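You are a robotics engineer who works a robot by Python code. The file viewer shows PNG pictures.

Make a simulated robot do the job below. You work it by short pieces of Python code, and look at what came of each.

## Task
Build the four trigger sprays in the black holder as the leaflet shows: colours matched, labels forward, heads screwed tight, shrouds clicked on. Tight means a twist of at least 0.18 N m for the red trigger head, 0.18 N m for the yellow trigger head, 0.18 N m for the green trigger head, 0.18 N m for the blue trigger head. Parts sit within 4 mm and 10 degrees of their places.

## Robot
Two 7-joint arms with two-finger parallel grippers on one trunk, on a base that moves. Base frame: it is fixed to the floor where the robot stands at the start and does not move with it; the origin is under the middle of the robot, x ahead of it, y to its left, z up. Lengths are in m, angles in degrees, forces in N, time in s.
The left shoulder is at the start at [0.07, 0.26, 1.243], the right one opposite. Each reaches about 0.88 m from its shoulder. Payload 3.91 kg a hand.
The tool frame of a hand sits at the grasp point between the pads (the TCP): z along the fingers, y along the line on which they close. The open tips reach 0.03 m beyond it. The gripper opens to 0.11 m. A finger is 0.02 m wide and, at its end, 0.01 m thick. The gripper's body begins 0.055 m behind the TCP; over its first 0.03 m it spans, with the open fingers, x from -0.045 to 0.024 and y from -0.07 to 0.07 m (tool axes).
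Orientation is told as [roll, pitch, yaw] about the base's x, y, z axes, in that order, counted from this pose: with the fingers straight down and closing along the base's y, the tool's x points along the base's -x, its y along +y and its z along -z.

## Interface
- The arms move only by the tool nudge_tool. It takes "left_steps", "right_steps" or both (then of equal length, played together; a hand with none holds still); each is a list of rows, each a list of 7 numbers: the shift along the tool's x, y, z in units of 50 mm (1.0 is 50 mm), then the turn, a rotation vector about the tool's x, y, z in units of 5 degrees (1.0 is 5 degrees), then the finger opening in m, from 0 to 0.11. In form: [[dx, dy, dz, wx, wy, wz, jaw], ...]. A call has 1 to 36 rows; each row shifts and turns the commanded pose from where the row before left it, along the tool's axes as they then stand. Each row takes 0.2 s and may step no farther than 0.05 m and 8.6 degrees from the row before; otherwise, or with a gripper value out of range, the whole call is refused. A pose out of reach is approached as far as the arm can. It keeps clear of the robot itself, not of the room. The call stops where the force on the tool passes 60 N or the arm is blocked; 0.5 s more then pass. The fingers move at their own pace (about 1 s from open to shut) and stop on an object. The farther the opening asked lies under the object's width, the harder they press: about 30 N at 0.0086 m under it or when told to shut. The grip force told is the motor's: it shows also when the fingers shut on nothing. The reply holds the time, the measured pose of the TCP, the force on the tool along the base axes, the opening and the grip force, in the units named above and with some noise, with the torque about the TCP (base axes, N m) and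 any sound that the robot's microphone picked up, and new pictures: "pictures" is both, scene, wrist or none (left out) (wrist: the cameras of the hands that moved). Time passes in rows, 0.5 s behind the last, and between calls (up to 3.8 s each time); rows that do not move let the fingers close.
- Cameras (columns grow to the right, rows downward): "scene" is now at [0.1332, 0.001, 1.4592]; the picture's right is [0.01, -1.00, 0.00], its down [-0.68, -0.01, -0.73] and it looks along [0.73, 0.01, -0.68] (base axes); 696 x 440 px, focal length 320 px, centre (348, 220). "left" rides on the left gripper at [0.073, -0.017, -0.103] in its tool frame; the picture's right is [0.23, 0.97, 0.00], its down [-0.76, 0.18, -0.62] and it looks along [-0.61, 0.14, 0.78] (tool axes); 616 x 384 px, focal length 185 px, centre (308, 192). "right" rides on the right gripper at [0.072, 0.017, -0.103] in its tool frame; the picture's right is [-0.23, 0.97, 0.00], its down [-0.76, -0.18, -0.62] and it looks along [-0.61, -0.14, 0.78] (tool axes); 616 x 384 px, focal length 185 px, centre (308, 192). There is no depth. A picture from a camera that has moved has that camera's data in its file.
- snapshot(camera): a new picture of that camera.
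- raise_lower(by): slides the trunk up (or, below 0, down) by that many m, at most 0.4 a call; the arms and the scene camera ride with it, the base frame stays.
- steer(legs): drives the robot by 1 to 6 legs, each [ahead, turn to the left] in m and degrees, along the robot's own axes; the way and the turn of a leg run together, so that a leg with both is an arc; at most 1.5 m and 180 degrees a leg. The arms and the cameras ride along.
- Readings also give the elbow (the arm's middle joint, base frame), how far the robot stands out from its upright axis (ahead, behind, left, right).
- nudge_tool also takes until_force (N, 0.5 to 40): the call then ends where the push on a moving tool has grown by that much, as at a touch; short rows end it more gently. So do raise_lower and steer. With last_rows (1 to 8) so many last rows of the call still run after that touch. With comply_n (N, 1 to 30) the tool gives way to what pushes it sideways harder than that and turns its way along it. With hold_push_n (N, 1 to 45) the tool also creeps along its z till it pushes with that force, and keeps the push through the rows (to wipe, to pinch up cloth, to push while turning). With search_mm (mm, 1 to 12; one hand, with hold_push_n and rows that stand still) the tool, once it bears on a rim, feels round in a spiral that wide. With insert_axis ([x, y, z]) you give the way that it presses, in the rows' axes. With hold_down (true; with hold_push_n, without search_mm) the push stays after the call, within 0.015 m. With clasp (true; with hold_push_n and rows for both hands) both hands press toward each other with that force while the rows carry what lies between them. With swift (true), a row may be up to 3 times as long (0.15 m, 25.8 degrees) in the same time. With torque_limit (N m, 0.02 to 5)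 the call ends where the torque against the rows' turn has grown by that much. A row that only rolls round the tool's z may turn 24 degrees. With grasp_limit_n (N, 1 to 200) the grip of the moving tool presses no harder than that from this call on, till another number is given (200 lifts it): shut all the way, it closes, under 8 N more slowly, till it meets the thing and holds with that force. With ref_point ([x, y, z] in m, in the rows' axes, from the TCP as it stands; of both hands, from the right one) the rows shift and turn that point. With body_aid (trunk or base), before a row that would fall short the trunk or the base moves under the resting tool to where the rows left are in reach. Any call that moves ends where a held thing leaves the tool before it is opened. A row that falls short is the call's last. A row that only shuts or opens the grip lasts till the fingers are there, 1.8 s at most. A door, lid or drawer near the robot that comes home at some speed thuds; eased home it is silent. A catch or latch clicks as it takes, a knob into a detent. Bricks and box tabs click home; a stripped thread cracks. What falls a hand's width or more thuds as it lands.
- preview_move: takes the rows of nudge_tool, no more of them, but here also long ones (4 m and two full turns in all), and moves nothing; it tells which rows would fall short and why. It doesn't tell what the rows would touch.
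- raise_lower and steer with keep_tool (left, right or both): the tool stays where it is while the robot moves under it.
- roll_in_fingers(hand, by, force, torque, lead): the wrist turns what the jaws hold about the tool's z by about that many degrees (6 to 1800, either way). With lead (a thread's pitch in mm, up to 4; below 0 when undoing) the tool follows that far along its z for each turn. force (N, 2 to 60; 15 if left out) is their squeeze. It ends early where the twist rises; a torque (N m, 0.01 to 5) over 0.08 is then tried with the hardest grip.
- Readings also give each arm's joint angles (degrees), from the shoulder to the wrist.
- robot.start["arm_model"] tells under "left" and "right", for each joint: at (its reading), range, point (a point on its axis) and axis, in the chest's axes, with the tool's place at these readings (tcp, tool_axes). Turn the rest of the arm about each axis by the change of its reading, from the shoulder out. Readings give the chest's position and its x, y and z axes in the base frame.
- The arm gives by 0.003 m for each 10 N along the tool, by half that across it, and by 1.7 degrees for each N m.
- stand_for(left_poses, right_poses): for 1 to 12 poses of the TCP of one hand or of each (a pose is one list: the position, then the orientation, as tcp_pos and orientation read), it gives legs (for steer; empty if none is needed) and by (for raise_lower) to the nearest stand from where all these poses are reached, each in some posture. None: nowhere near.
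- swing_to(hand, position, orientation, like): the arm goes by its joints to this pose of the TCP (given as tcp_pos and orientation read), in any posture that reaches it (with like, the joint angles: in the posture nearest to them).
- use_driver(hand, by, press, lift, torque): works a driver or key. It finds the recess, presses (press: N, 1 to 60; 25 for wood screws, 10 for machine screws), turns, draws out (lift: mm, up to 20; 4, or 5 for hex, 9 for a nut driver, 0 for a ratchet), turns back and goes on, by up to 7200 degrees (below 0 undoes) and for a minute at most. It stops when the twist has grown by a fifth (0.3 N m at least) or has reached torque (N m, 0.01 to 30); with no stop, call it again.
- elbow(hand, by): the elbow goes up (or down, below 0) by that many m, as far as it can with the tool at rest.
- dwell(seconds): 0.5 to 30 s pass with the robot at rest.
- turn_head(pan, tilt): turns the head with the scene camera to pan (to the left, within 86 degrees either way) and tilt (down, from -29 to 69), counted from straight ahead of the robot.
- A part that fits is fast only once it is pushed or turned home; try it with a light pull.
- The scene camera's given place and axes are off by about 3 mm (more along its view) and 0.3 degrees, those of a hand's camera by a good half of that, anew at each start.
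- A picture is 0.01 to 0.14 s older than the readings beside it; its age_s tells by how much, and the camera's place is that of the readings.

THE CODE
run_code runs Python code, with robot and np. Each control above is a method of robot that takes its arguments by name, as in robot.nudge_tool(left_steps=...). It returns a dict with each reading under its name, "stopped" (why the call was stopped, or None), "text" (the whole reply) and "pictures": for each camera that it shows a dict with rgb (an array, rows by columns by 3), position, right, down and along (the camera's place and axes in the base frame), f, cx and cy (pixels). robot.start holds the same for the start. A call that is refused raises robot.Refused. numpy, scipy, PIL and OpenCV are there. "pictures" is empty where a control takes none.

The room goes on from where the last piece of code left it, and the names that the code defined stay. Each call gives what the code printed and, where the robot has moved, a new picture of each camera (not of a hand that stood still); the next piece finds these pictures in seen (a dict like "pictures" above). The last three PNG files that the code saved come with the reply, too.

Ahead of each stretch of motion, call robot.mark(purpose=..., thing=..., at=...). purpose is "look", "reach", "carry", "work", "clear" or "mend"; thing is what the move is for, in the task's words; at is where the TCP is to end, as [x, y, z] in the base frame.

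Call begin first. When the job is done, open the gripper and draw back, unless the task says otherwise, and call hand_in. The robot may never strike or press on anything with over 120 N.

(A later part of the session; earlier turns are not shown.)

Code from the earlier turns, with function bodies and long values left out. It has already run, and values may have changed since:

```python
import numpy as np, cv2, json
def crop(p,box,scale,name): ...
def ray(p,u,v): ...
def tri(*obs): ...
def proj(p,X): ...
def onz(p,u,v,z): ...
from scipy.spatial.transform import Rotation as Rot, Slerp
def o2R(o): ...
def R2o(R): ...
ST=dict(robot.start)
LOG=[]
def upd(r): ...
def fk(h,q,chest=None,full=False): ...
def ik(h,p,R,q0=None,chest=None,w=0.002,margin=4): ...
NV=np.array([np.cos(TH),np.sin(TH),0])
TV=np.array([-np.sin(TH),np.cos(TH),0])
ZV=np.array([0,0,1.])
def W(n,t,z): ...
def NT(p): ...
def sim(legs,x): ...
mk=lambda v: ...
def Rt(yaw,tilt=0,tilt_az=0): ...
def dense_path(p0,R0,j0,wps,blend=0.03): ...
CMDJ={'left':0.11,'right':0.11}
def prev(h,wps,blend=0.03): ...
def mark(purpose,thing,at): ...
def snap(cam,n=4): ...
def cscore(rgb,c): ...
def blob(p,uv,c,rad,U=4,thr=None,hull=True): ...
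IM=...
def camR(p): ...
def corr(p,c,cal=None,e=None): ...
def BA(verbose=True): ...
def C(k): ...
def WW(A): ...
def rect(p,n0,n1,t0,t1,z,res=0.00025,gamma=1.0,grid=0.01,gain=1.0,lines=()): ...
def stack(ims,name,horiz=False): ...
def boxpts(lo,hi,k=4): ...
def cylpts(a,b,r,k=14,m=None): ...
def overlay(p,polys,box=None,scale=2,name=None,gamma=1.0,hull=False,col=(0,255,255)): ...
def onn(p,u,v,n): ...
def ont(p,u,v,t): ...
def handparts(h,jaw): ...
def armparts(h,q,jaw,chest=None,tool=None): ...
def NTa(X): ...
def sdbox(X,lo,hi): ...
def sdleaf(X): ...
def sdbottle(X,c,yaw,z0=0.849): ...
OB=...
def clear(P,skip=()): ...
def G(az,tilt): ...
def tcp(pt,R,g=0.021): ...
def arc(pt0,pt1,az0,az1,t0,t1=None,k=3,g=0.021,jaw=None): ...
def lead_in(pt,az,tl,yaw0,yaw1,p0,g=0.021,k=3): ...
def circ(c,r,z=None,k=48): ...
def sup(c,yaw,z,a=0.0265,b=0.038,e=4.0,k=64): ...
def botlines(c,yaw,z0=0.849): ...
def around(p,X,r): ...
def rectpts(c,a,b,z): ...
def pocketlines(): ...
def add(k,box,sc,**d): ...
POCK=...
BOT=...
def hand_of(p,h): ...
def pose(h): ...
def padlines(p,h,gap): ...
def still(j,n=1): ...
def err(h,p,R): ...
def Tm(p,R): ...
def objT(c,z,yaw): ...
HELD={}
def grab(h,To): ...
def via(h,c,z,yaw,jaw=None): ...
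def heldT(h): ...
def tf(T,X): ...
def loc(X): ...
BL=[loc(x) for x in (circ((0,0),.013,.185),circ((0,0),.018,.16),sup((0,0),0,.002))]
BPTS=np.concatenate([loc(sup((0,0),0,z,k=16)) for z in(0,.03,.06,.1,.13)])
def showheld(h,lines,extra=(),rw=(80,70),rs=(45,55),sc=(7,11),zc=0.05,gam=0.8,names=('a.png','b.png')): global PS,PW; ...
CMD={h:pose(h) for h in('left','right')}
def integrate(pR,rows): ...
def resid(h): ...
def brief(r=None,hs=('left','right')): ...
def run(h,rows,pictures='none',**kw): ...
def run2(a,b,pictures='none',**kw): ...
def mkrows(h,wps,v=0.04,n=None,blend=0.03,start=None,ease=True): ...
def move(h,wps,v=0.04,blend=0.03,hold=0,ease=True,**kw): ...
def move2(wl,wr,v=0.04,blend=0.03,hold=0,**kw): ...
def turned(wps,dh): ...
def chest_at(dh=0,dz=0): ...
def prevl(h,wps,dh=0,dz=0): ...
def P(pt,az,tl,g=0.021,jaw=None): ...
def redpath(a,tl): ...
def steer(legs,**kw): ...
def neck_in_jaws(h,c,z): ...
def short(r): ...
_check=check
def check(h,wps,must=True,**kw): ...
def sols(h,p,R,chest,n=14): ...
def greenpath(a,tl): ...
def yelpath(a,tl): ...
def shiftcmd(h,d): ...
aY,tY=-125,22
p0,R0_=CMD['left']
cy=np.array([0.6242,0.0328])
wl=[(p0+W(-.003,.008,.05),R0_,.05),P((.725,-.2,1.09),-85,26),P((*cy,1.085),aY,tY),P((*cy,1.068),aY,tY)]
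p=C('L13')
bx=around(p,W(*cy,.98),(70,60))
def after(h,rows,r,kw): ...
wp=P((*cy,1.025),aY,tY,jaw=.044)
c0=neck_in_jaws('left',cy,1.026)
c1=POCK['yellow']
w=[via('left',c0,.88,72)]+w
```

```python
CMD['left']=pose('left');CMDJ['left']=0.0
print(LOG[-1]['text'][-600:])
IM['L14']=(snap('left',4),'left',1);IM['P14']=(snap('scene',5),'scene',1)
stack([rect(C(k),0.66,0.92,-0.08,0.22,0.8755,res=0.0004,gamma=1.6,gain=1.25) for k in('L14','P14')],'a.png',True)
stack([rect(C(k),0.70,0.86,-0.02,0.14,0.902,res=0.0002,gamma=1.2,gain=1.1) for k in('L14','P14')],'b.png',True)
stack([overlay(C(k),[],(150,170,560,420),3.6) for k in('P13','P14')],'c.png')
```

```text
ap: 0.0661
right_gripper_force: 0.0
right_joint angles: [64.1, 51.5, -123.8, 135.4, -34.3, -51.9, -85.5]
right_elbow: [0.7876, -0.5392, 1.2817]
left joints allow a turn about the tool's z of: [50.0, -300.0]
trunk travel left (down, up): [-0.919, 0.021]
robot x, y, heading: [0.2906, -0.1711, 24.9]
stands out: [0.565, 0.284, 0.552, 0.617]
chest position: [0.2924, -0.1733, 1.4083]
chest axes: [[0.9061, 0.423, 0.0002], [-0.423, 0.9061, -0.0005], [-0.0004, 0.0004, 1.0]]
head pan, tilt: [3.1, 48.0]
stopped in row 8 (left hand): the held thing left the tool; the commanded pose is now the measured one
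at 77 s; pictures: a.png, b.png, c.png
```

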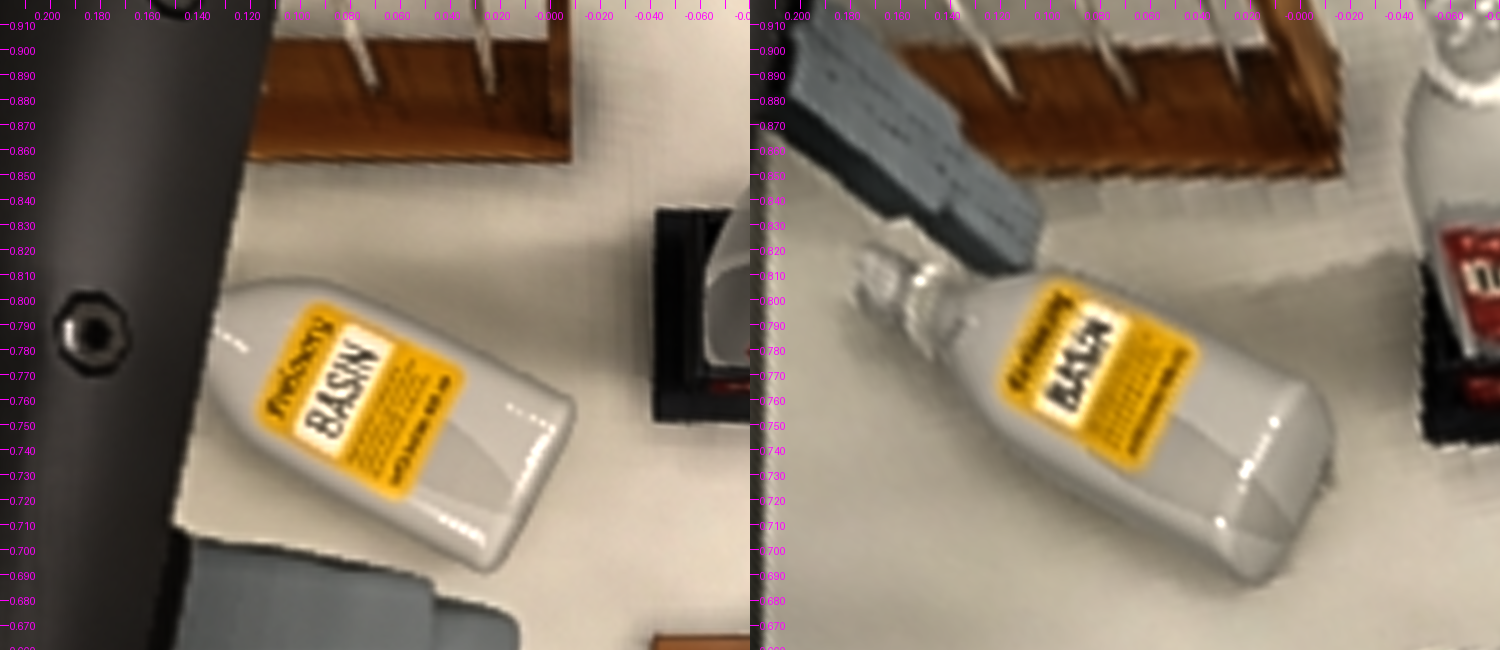

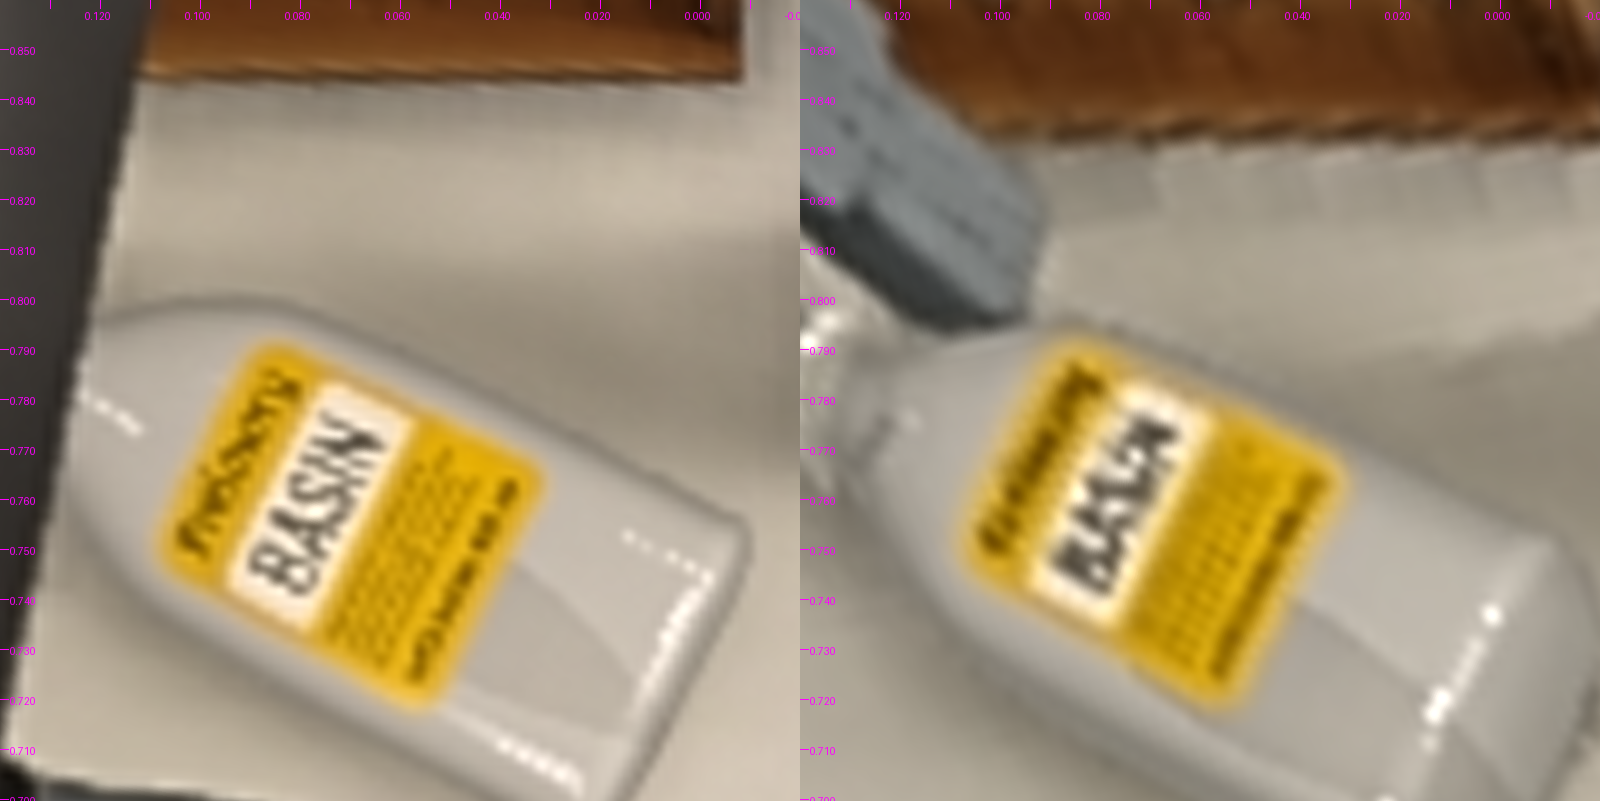

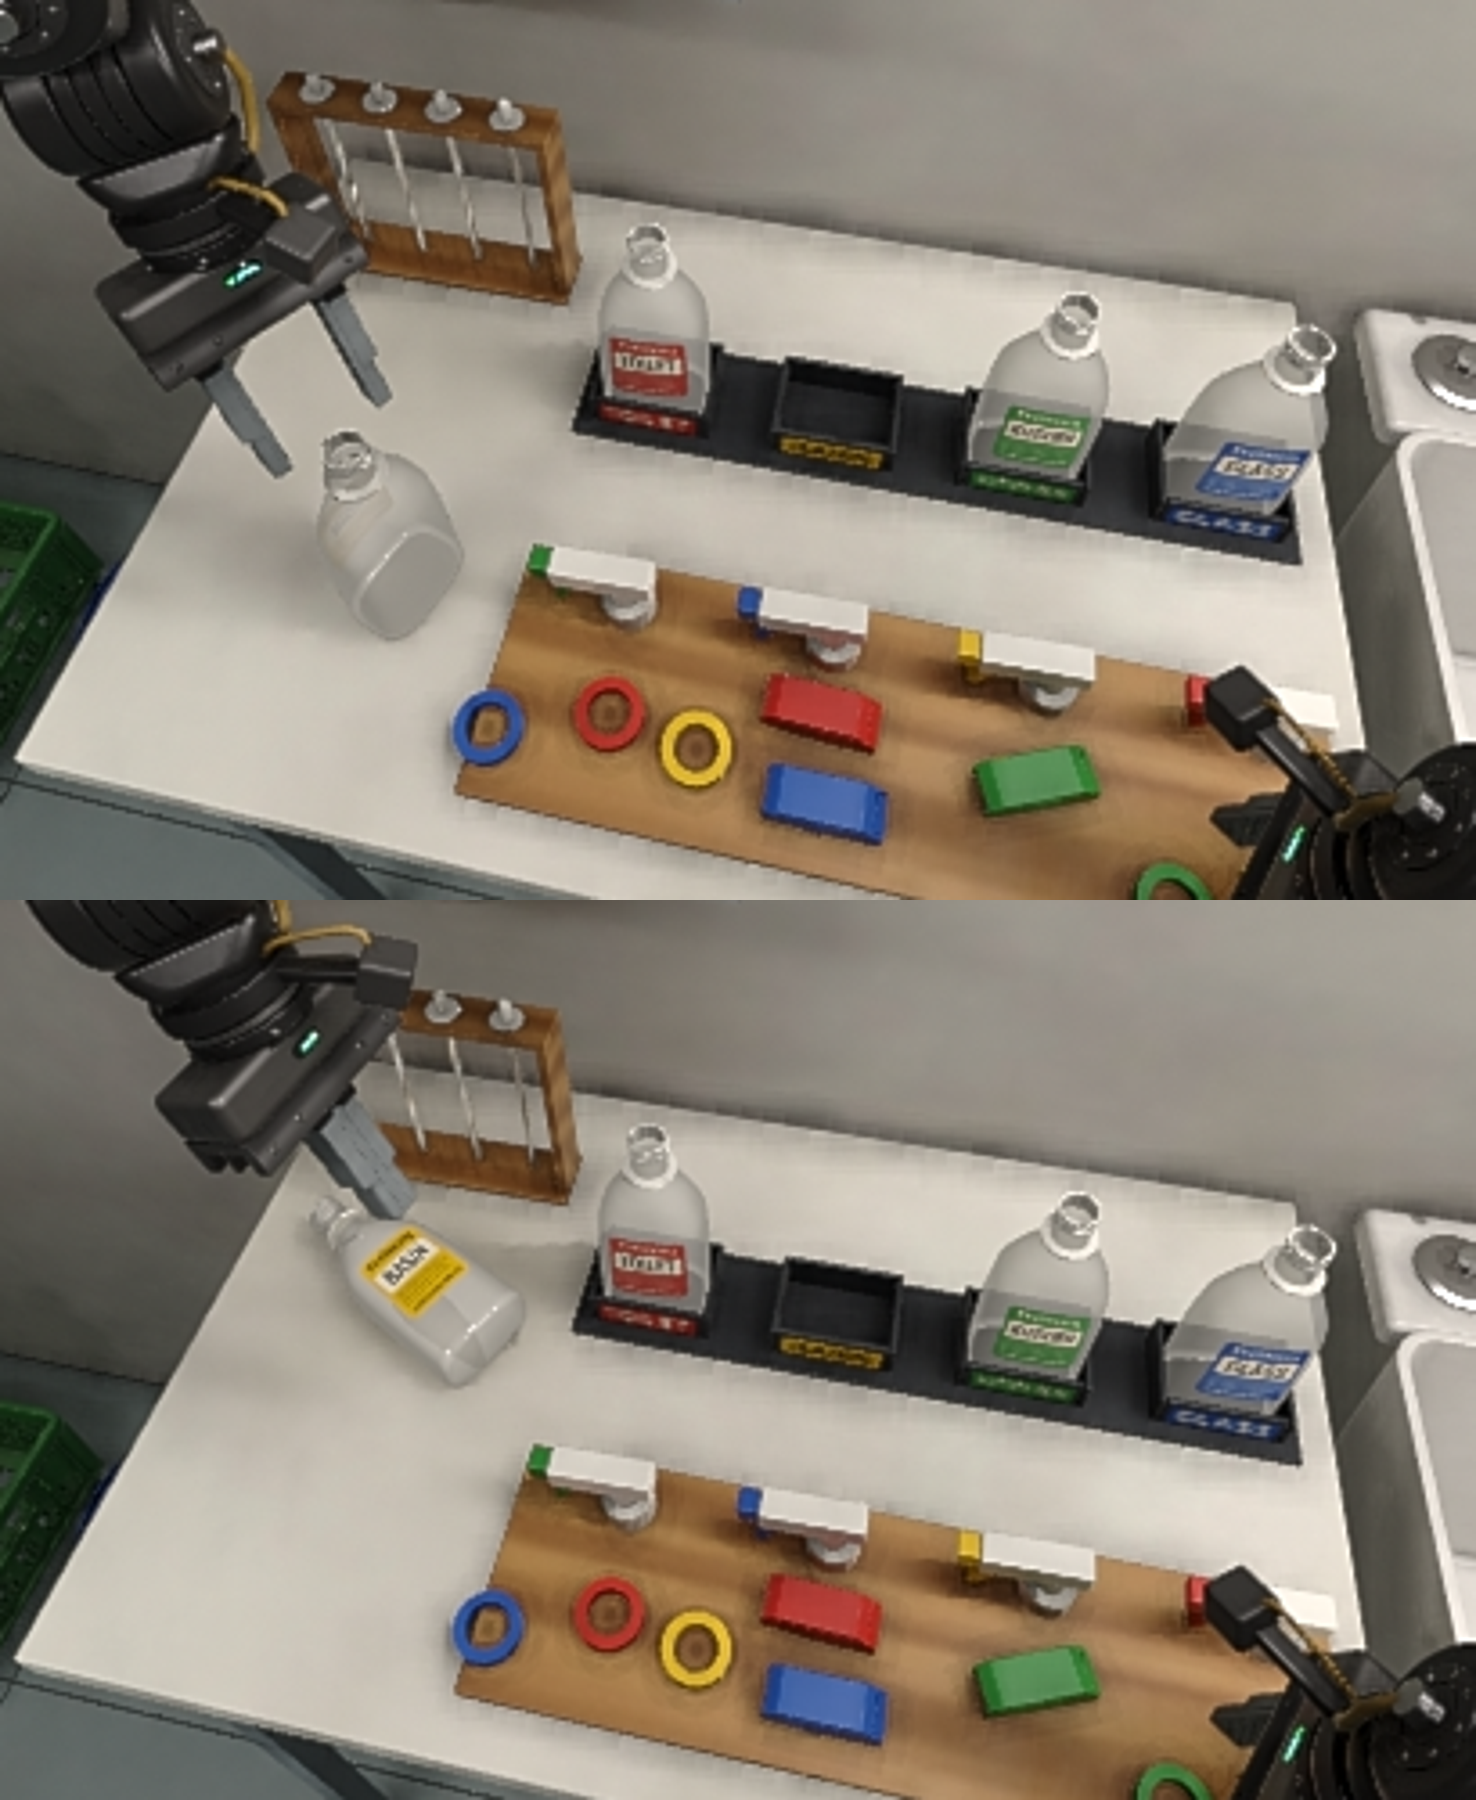

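```python
def azv(a): return NV*np.cos(np.radians(a))+TV*np.sin(np.radians(a))
ax_=63.0;zb=azv(ax_);TL=Tm(W(0.7233,0.0085,.8755),np.stack([ZV,np.cross(zb,ZV),zb],1))
BOT.pop('yellow',None)
BPTS2=np.concatenate([BPTS,loc(circ((0,0),.018,.16,k=8)),loc(circ((0,0),.013,.185,k=8))])
def viaT(h,T,jaw=None): T=T@np.linalg.inv(HELD[h]);return (T[:3,3],T[:3,:3],jaw)
def plan_y(beta,hg=.085):
    Rg=Rt(ax_+180,beta,ax_+180);gp=tf(TL,[0,0,hg]);pg=gp-0.014*Rg[:,2]
    pre=pg-0.065*Rg[:,2]
    wa=[(W(.70,.05,1.07),Rt(135,12,270),.06),(W(.735,.09,1.01),Rt(200,12,250),.1),(pre,Rg,.106)]
    Tg=Tm(pg,Rg);HELD['left']=np.linalg.inv(Tg)@TL
    Ru=objT((0,0),0,180)[:3,:3];sl=Slerp([0,1],Rot.from_matrix([TL[:3,:3],Ru]))
    def mid(s,g_): R=sl(s).as_matrix();return viaT('left',Tm(W(*g_)-R[:,2]*hg,R))
    c1=POCK['yellow']
    wc=[mid(0,(.755,.08,.93)),mid(.4,(.725,.04,1.0)),mid(.85,(.71,-.08,1.035)),via('left',(.71,-.2),.94,180),via('left',(.75,-.236),.918,180),via('left',c1,.905,180),via('left',c1,.892,180)]
    return wa,(pg,Rg,.1),wc
for beta in (20,30):
    wa,wg,wc=plan_y(beta);print(beta)
    q=check('left',wa+[wg],must=False,blend=.015)
    _check('left',wc+[via('left',POCK['yellow'],.855,180)],start=wg[:2],q0=q,pv=False,held=tf(HELD['left'],BPTS2),blend=.02)
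    print(prevl('left',wa+[wg]+wc+[via('left',POCK['yellow'],.855,180)]))
p=C('L14');i1=overlay(p,[tf(TL,x) for x in BL]+[tf(TL,loc(sup((0,0),0,.085)))],(200,110,330,230),7)
p=C('P14');i2=overlay(p,[tf(TL,x) for x in BL]+[tf(TL,loc(sup((0,0),0,.085)))],(225,240,305,315),10);stack([i1,i2],'a.png',True)
```

```text
20
 near: {'shelf': (-10, 'j5', 0.82), 'table': (8, 'f1', 1.0), 'rack': (10, 'body', 0.94), 'leaflet': (-8, 'j5', 0.85)} ikerr 0.0 q [  69.   15. -115.   34.  -59.   32.   -9.]
   every row is in reach
 near: {'shelf': (-5, 'j5', 0.09), 'table': (0, 'held', 0.0), 'holder': (-19, 'held', 0.98), 'rack': (18, 'body', 0.0), 'head_green': (31, 'held', 0.58), 'head_blue': (31, 'motor', 1.0), 'head_yellow': (34, 'motor', 1.0), 'leaflet': (7, 'j5', 0.09)} ikerr 24.4 q [  70.  -22. -146.   70.  -46.  -73.    7.]
left hand would fall short: row 7, 8, 9, 10 (row 7: joint 3, 5 at its end (1 is at the shoulder); short by 0.019 m and 7.0 degrees; another posture of the arm reaches the last pose; with body_aid the robot looks for a place from which the rows are in reach)
30
 near: {'shelf': (-10, 'j5', 0.83), 'table': (8, 'f1', 1.0), 'rack': (-1, 'body', 0.93), 'leaflet': (-11, 'j5', 0.83)} ikerr 0.0 q [  67.    9. -139.   18.  -42.   65.    1.]
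   every row is in reach
 near: {'shelf': (-3, 'j5', 0.14), 'table': (0, 'held', 0.0), 'holder': (-19, 'held', 0.98), 'rack': (8, 'j6', 0.0), 'head_green': (31, 'held', 0.58), 'leaflet': (6, 'j5', 0.14), 'bot_green': (33, 'body', 1.0), 'bot_red': (34, 'body', 1.0)} ikerr 10.2 q [  75.  -22. -144.   74.  -47.  -61.    9.]
left hand would fall short: row 8, 9 (row 8: joint 2, 3, 5 at its end (1 is at the shoulder); short by 0.06 m and 8.0 degrees; another posture of the arm reaches the last pose; with body_aid the robot looks for a place from which the rows are in reach)
at 77 s; pictures: scene, a.png
```

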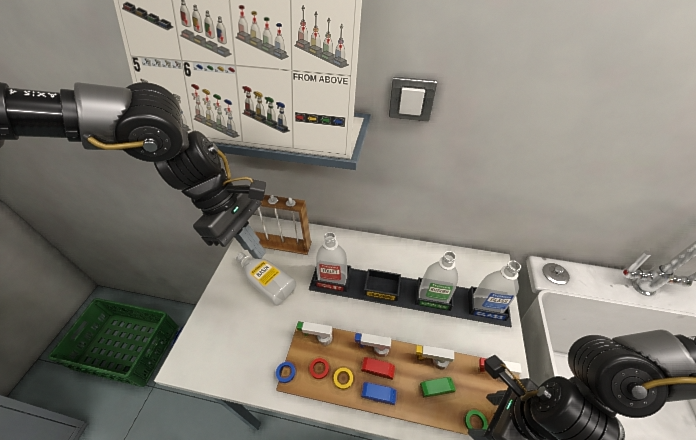

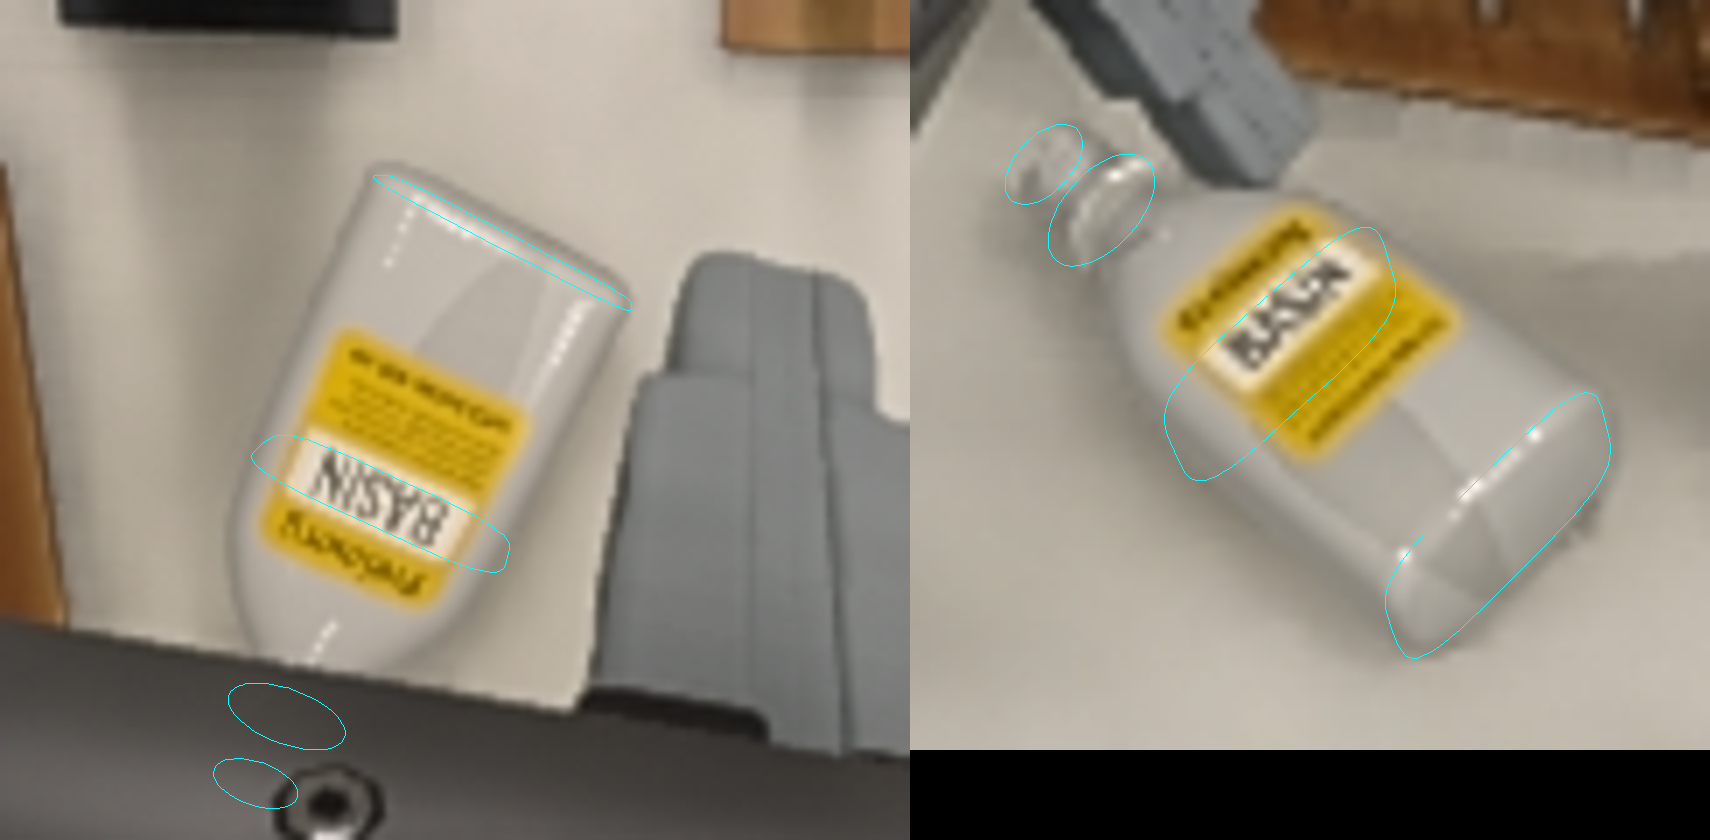

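```python
ax_=62.0;zb=azv(ax_);TL=Tm(W(0.7225,0.0062,.8755),np.stack([ZV,np.cross(zb,ZV),zb],1))
OB['rack']=([.872,-.008,.84],[.91,.2,1.036]);OB['rackfoot']=([.864,-.012,.84],[.918,.203,.857])
def plan_y(beta,hg=.075,az2=-30):
    g=.014;gp=NT(tf(TL,[0,0,hg]));wg=P(gp,ax_,-beta,g,.098)
    wa=[P((.68,.04,1.06),-50,15,g,.05),P((.695,.05,.99),20,-3,g,.1),P(gp+[-.02,-.004,.05],ax_,-beta+6,g,.108),P(gp+[-.003,0,.03],ax_,-beta,g,.108)]
    HELD['left']=np.linalg.inv(Tm(*wg[:2]))@TL;c1=POCK['yellow'];tl=90-beta;zg=hg
    wc=[P(gp+[-.025,-.008,.035],ax_-3,-beta+6,g),P((.695,.04,.965),25,5,g),P((.70,-.05,.945+zg),az2,tl-25,g),P((.71,-.16,.942+zg),az2,tl,g),P((.75,-.232,.92+zg),az2/2,tl,g),via('left',c1,.905,180),via('left',c1,.892,180)]
    return wa,wg,wc
for beta,hg,az2 in ((18,.075,-30),(25,.075,-30),(25,.06,-40),(30,.06,-30)):
    wa,wg,wc=plan_y(beta,hg,az2);print(beta,hg,az2)
    q=_check('left',wa+[wg],pv=False,start=CMD['left'],blend=.012)
    _check('left',wc+[via('left',POCK['yellow'],.855,180)],start=wg[:2],q0=q,pv=False,held=tf(HELD['left'],BPTS2),blend=.02,skip=[('holder','held')])
    print(prevl('left',wa+[wg]+wc+[via('left',POCK['yellow'],.855,180)]))
```

```text
18 0.075 -30
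 near: {'shelf': (3, 'j5', 0.92), 'table': (8, 'f1', 1.0), 'rack': (27, 'body', 1.0), 'leaflet': (16, 'j5', 0.89)} ikerr 0.0 q [  71.   18. -116.   44.  -55.   27.   -3.]
 near: {'shelf': (17, 'j5', 0.07), 'table': (0, 'held', 0.0), 'holder': (30, 'f1', 1.0), 'rack': (27, 'body', 0.0), 'head_green': (8, 'held', 0.41), 'head_blue': (18, 'j7', 1.0), 'head_yellow': (25, 'motor', 1.0), 'leaflet': (31, 'j5', 0.1), 'bot_red': (25, 'held', 0.79)} ikerr 0.0 q [  35.   -4. -103.   62.   61.  -47. -135.]
every row is in reach
25 0.075 -30
 near: {'shelf': (-1, 'j5', 0.88), 'table': (8, 'f1', 1.0), 'rack': (23, 'body', 1.0), 'leaflet': (12, 'j5', 0.86)} ikerr 0.0 q [  70.   13. -125.   32.  -52.   44.   -5.]
 near: {'shelf': (13, 'j5', 0.1), 'table': (0, 'held', 0.0), 'holder': (28, 'f1', 1.0), 'rack': (23, 'body', 0.0), 'head_green': (8, 'held', 0.41), 'head_blue': (31, 'held', 0.77), 'leaflet': (28, 'j5', 0.1), 'bot_red': (25, 'held', 0.8)} ikerr 0.0 q [  43.   -1. -109.   69.   51.  -60. -123.]
every row is in reach
25 0.06 -40
 near: {'shelf': (3, 'j5', 0.88), 'table': (8, 'f1', 1.0), 'rack': (30, 'body', 1.0), 'leaflet': (15, 'j5', 0.88)} ikerr 0.0 q [  70.   15. -120.   38.  -55.   38.   -5.]
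 near: {'shelf': (16, 'j5', 0.09), 'table': (0, 'held', 0.0), 'holder': (13, 'f1', 1.0), 'rack': (30, 'body', 0.0), 'head_green': (17, 'held', 0.39), 'head_blue': (20, 'j7', 1.0), 'head_yellow': (26, 'motor', 1.0), 'leaflet': (31, 'j5', 0.09), 'bot_red': (25, 'held', 0.77)} ikerr 0.0 q [  41.   -2. -108.   65.   50.  -58. -122.]
every row is in reach
30 0.06 -30
 near: {'shelf': (-1, 'j5', 0.87), 'table': (8, 'f1', 1.0), 'rack': (22, 'j6', 1.0), 'leaflet': (11, 'j5', 0.85)} ikerr 0.0 q [  69.   12. -128.   30.  -50.   52.   -3.]
 near: {'shelf': (16, 'j5', 0.1), 'table': (0, 'held', 0.0), 'holder': (12, 'f1', 1.0), 'rack': (22, 'j6', 0.0), 'head_green': (19, 'held', 0.43), 'head_blue': (30, 'motor', 1.0), 'head_yellow': (33, 'motor', 1.0), 'leaflet': (29, 'j5', 0.12), 'bot_green': (33, 'body', 1.0), 'bot_red': (26, 'held', 0.79)} ikerr 0.0 q [  48.   -1. -112.   71.   35.  -66. -105.]
every row is in reach
at 77 s; pictures: scene
```

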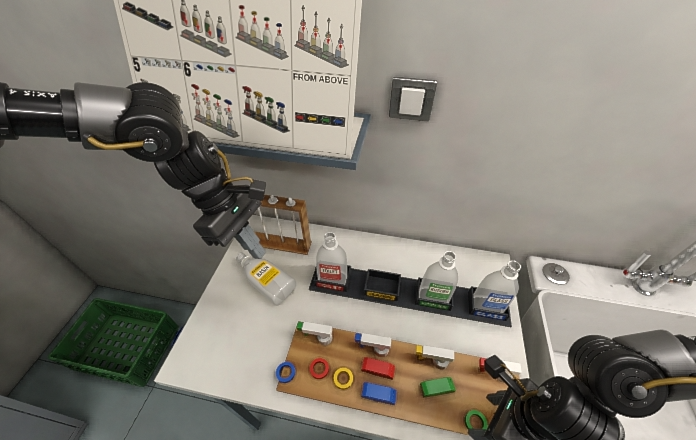

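```python
def plan_y(beta,hg=.065,az2=-35):
    g=.014;gp=NT(tf(TL,[0,0,hg]));wg=P(gp,ax_,-beta,g,.098)
    wa=[P((.68,.04,1.06),-50,15,g,.05),P((.70,.05,.99),20,5,g,.1),P(gp+[-.006,-.011,.058],ax_,2,g,.108)]
    wb=[P(gp+[-.003,-.005,.015],ax_,-8,g,.108),wg]
    HELD['left']=np.linalg.inv(Tm(*wg[:2]))@TL;c1=POCK['yellow'];tl=90-beta;zg=hg
    wc=[P(gp+[-.012,-.002,.022],ax_,-beta+6,g),P(gp+[-.035,.0,.07],ax_-12,0,g),P((.70,.05,.99),20,12,g),P((.70,-.05,.955+zg),az2,tl-20,g),P((.71,-.16,.945+zg),az2,tl,g),P((.735,-.236,.925+zg),az2/2,tl,g),via('left',c1,.905,180),via('left',c1,.892,180)]
    return wa,wb,wc
for beta,hg in ((22,.065),(26,.065)):
    wa,wb,wc=plan_y(beta,hg);print(beta,hg)
    q=_check('left',wa,pv=False,start=CMD['left'],blend=.015,thr=.05)
    q=_check('left',wb,pv=False,start=wa[-1][:2],q0=q,blend=.012,thr=.05)
    _check('left',wc+[via('left',POCK['yellow'],.855,180)],start=wb[-1][:2],q0=q,pv=False,held=tf(HELD['left'],BPTS2),blend=.015,skip=[('holder','held')])
    print(prevl('left',wa+wb+wc+[via('left',POCK['yellow'],.855,180)]))
```

```text
22 0.065
 near: {'shelf': (7, 'j5', 0.99), 'leaflet': (18, 'j5', 1.0), 'bot_red': (36, 'body', 0.97)} ikerr 0.0 q [  78.   23. -112.   77.  -63.   -7.   19.]
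 near: {'shelf': (8, 'j5', 0.0), 'table': (8, 'f1', 0.99), 'rack': (29, 'body', 0.99), 'leaflet': (18, 'j5', 0.0), 'bot_red': (39, 'body', 0.0)} ikerr 0.0 q [  70.   16. -117.   41.  -55.   32.   -4.]
 near: {'shelf': (15, 'j5', 0.09), 'table': (0, 'held', 0.0), 'holder': (19, 'f1', 1.0), 'rack': (29, 'body', 0.0), 'head_green': (32, 'held', 0.48), 'head_blue': (18, 'j7', 1.0), 'head_yellow': (25, 'motor', 1.0), 'leaflet': (29, 'j5', 0.09), 'bot_red': (27, 'held', 0.78)} ikerr 0.0 q [  36.   -3. -103.   63.   56.  -51. -131.]
every row is in reach
26 0.065
 near: {'shelf': (7, 'j5', 0.99), 'leaflet': (18, 'j5', 1.0), 'bot_red': (36, 'body', 0.97)} ikerr 0.0 q [  78.   23. -112.   77.  -63.   -7.   19.]
 near: {'shelf': (8, 'j5', 0.0), 'table': (8, 'f1', 0.99), 'rack': (27, 'body', 0.99), 'leaflet': (18, 'j5', 0.0), 'bot_red': (39, 'body', 0.0)} ikerr 0.0 q [  70.   14. -123.   34.  -54.   43.   -5.]
 near: {'shelf': (14, 'j5', 0.09), 'table': (0, 'held', 0.0), 'holder': (18, 'f1', 1.0), 'rack': (27, 'body', 0.0), 'head_green': (32, 'held', 0.48), 'head_blue': (26, 'motor', 1.0), 'head_yellow': (30, 'motor', 1.0), 'leaflet': (29, 'j5', 0.11), 'bot_red': (27, 'held', 0.77)} ikerr 0.0 q [  41.   -2. -106.   67.   49.  -58. -124.]
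every row is in reach
at 77 s; pictures: scene
```

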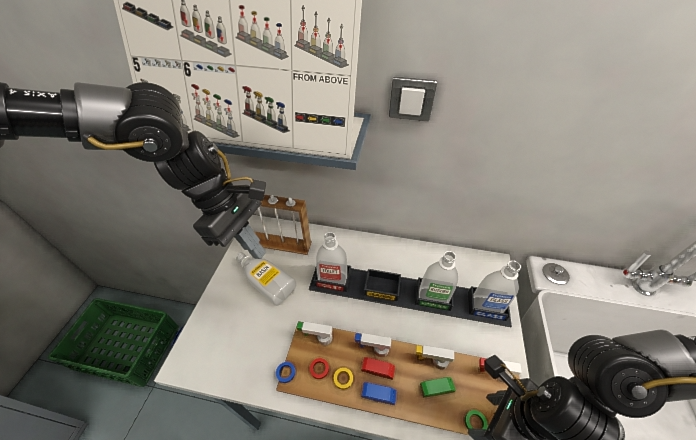

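```python
beta,hg,az2,g=25,.066,-35,.014
gp=NT(tf(TL,[0,0,hg]));wg=P(gp,ax_,-beta,g,.096);tl=90-beta;c1=POCK['yellow']
wa=[P((.68,.04,1.06),-50,15,g,.05),P((.70,.05,.99),20,12,g,.1),P(gp+[-.006,-.011,.052],ax_,16,g,.108)]
wb=[P(gp+[-.003,-.005,.006],ax_,6,g,.108),wg]
def carry_y(): return [P(gp+[-.03,.0,.018],ax_,-beta+4,g),P(gp+[-.05,.005,.07],ax_-12,0,g),P((.70,.05,.99),20,12,g),P((.70,-.05,.955+hg),az2,tl-20,g),P((.71,-.16,.945+hg),az2,tl,g),P((.735,-.236,.925+hg),az2/2,tl,g),via('left',c1,.905,180),via('left',c1,.893,180)]
HELD['left']=np.linalg.inv(Tm(*wg[:2]))@TL
q=check('left',wa,blend=.015,thr=.05)
q=_check('left',wb,pv=False,start=wa[-1][:2],q0=q,blend=.012,thr=.05)
_check('left',carry_y(),start=wb[-1][:2],q0=q,pv=False,held=tf(HELD['left'],BPTS2),blend=.012,skip=[('holder','held')])
mark("mend","yellow bottle",wg[0])
r=move('left',wa,v=0.042,blend=.015,hold=1)
print({k:(round(v*1000),pk) for k,(v,pk) in clear(armparts('left',ST['left_joint angles'],.108,None,pose('left'))).items() if v<.06})
IM['L15']=(snap('left',3),'left',1)
p=C('L15');overlay(p,[tf(TL,x) for x in BL]+[tf(TL,loc(sup((0,0),0,hg)))],(160,30,460,240),5,'a.png')
```

```text
near: {'shelf': (24, 'j5', 1.0), 'leaflet': (37, 'j5', 1.0), 'bot_red': (22, 'body', 1.0)} ikerr 0.0 q [  78.   18. -115.   80.  -68.  -21.   28.]
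   every row is in reach
 near: {'shelf': (24, 'j5', 0.0), 'table': (8, 'f1', 1.0), 'rack': (27, 'body', 1.0), 'leaflet': (37, 'j5', 0.0), 'bot_red': (22, 'body', 0.0)} ikerr 0.0 q [  70.   14. -121.   35.  -55.   40.   -6.]
 near: {'shelf': (26, 'j5', 0.09), 'table': (0, 'held', 0.0), 'rack': (27, 'body', 0.0), 'head_green': (31, 'held', 0.51), 'head_blue': (33, 'held', 0.79), 'bot_red': (27, 'held', 0.79)} ikerr 0.0 q [  43.   -1. -106.   74.   56.  -62. -132.]
t 82.1 stopped: None
  left [0.7471 0.0504 0.941 ] F [ 0.7 -0.   0. ] T [ 0.03 -0.01  0.03] gap 0.107 gf 0.1 q [77.2, 18.0, -113.5, 79.1, -68.5, -21.1, 27.7]
   left joints allow a turn about the tool's z of : [210.0, -150.0]
  actual-cmd left [-0.7 -1.7 -0.5] [ 0.19  0.31 -0.1 ]
{'shelf': (23, 'j5'), 'table': (59, 'f1'), 'leaflet': (37, 'j5'), 'bot_red': (20, 'body')}
at 82 s; pictures: scene, left, a.png
```

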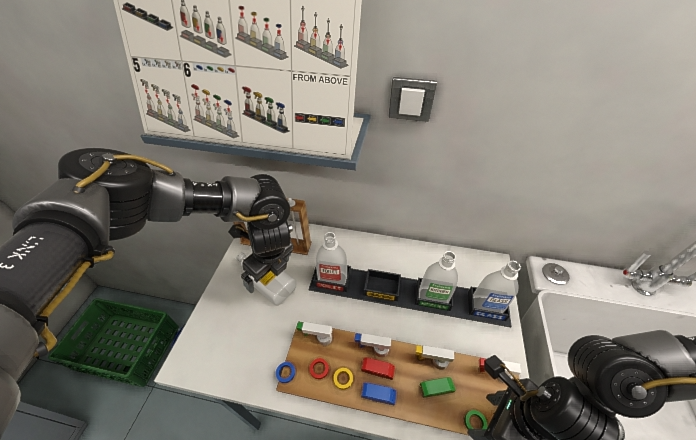

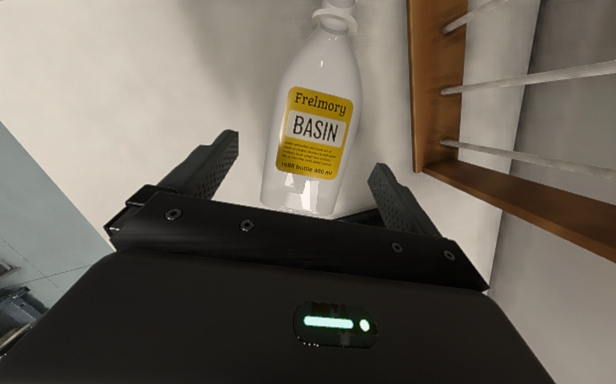

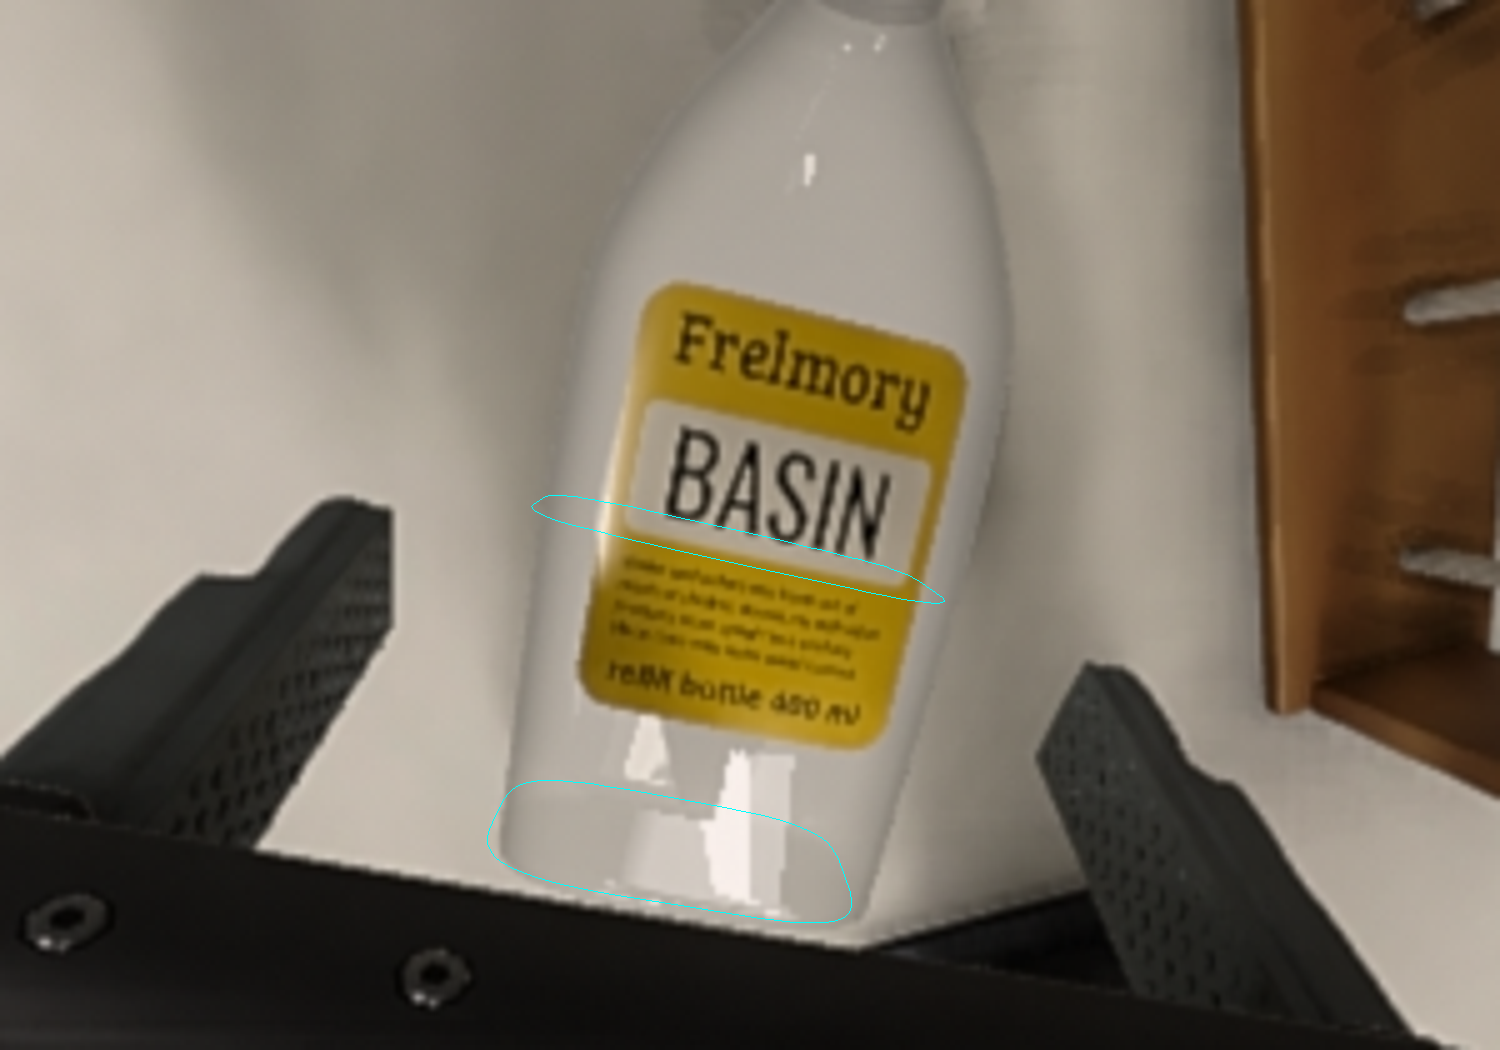

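```python
TL[:3,3]+=azv(-28)*0.002
gp=NT(tf(TL,[0,0,hg]));wg=P(gp,ax_,-beta,g,.098);wb=[P(gp+[-.003,-.005,.006],ax_,6,g,.106),wg]
check('left',wb,blend=.012)
mark("mend","yellow bottle",wg[0])
r=run('left',mkrows('left',wb,v=0.028,blend=.012)+still(.098)+still(0),grasp_limit_n=25)
print({k:(round(v*1000),pk) for k,(v,pk) in clear(armparts('left',ST['left_joint angles'],.075,None,pose('left'))).items() if v<.06})
a,A=pose('left');d_=(TL[:3,3]-a)@A[:,1];print('side offset',d_);TL[:3,3]-=A[:,1]*d_
grab('left',TL)
showheld('left',BL+[loc(sup((0,0),0,hg))],rw=(120,110),rs=(50,50),sc=(5.5,10),zc=0.09)
```

```text
near: {'shelf': (23, 'j5', 0.0), 'table': (8, 'f1', 1.0), 'rack': (25, 'body', 1.0), 'bot_red': (22, 'body', 0.0)} ikerr 0.0 q [  69.   14. -121.   33.  -55.   41.   -6.]
   every row is in reach
t 85.7 stopped: None
  left [0.7594 0.0711 0.8885] F [-0.3 -0.1 -0.5] T [ 0.01 -0.02  0.02] gap 0.0748 gf 23.1 q [69.1, 13.0, -120.2, 31.1, -56.8, 41.2, -8.5]
   left_mean force : [-0.11, -0.27, 0.35]
   left joints allow a turn about the tool's z of : [190.0, -190.0]
  actual-cmd left [ 1.5  2.4 -0.1] [ 0.09 -0.11  0.2 ]
{'shelf': (51, 'fore'), 'table': (8, 'f2'), 'rack': (24, 'body')}
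side offset -0.0004333538535891701
boxes (195, 40, 435, 260) (212, 223, 312, 323)
at 86 s; pictures: scene, left, a.png, b.png
```

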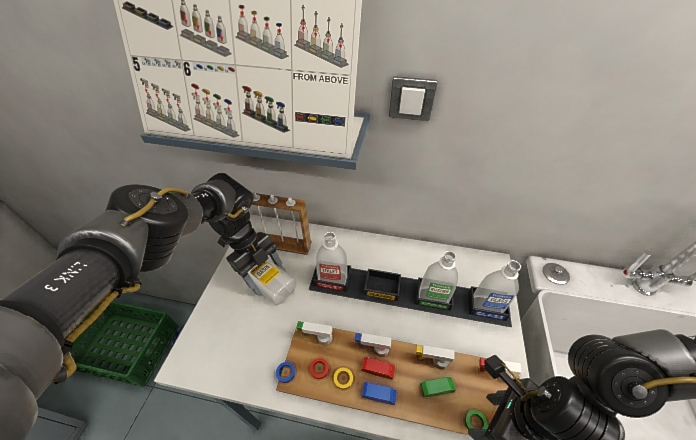

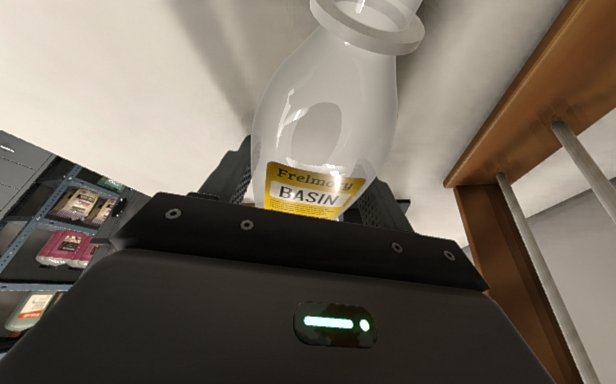

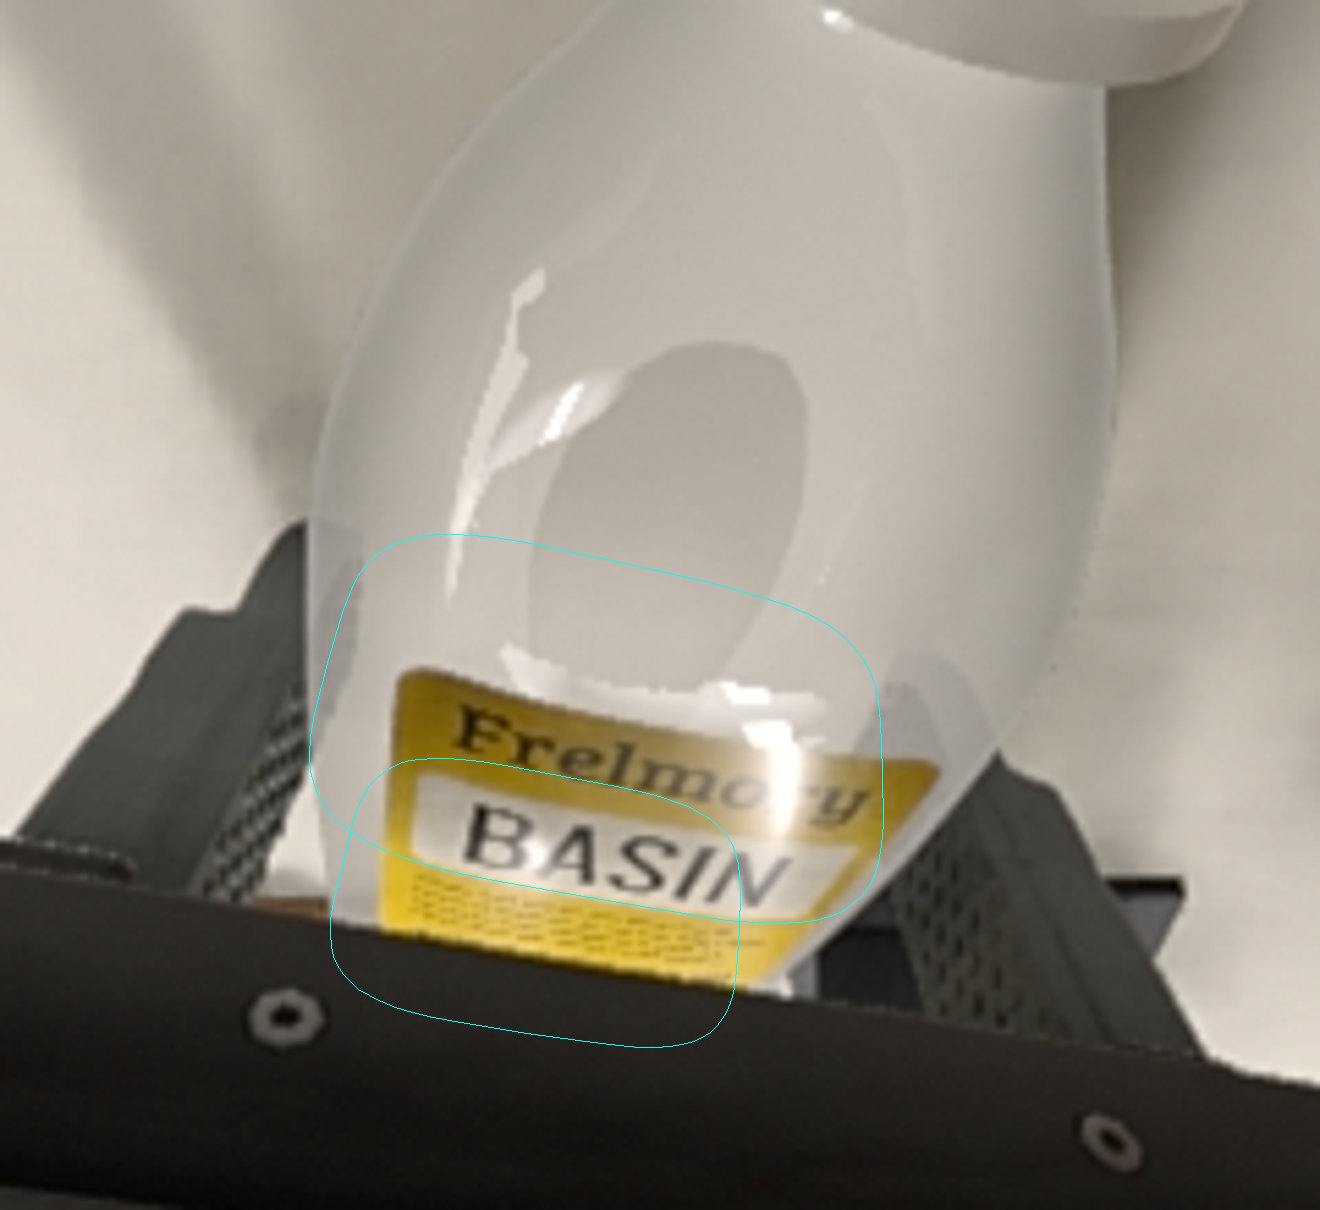

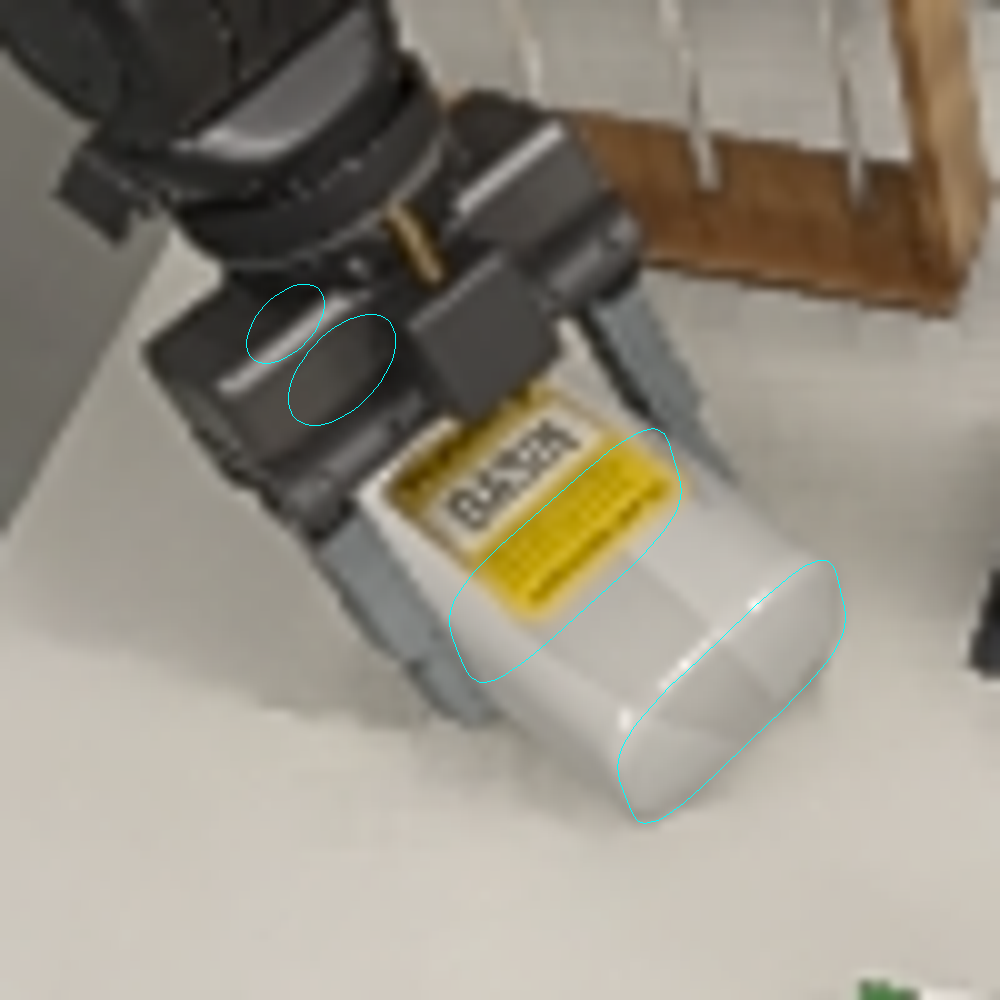

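```python
wc=carry_y()
check('left',wc,held=tf(HELD['left'],BPTS2),blend=.014)
mark("mend","yellow bottle",via('left',c1,.855,180)[0])
r=move('left',wc,v=0.032,blend=.014,hold=1)
print(NT(heldT('left')[:3,3]))
print({k:(round(v*1000),pk) for k,(v,pk) in clear(armparts('left',ST['left_joint angles'],.075,None,pose('left'))).items() if v<.06})
showheld('left',BL+[loc(sup((0,0),0,hg))],[rectpts(c1,.029,.04,.885)],rw=(200,150),rs=(45,55),sc=(3.5,11),zc=0.09)
```

```text
near: {'shelf': (25, 'j5', 0.09), 'table': (0, 'held', 0.0), 'holder': (7, 'held', 1.0), 'rack': (25, 'body', 0.0), 'head_green': (28, 'held', 0.51), 'head_blue': (30, 'held', 0.79), 'bot_red': (27, 'held', 0.79)} ikerr 0.0 q [  42.   -0. -104.   75.   57.  -61. -134.]
   every row is in reach
t 93.2 stopped: None
  left [ 0.7882 -0.233   0.9691] F [ 0.4 -0.2 -0.2] T [-0.01  0.01 -0.01] gap 0.0748 gf 23.0 q [38.7, -0.5, -99.2, 74.7, 58.5, -58.0, -140.7]
   left joints allow a turn about the tool's z of : [190.0, -90.0]
  actual-cmd left [1.1 1.8 0.9] [ 0.28 -0.19  0.36]
[ 0.8001 -0.2337  0.894 ]
{'head_blue': (58, 'body'), 'head_yellow': (58, 'body'), 'bot_green': (39, 'body'), 'bot_red': (38, 'body')}
boxes (115, 0, 515, 300) (340, 204, 430, 314)
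at 93 s; pictures: scene, left, a.png, b.png
```

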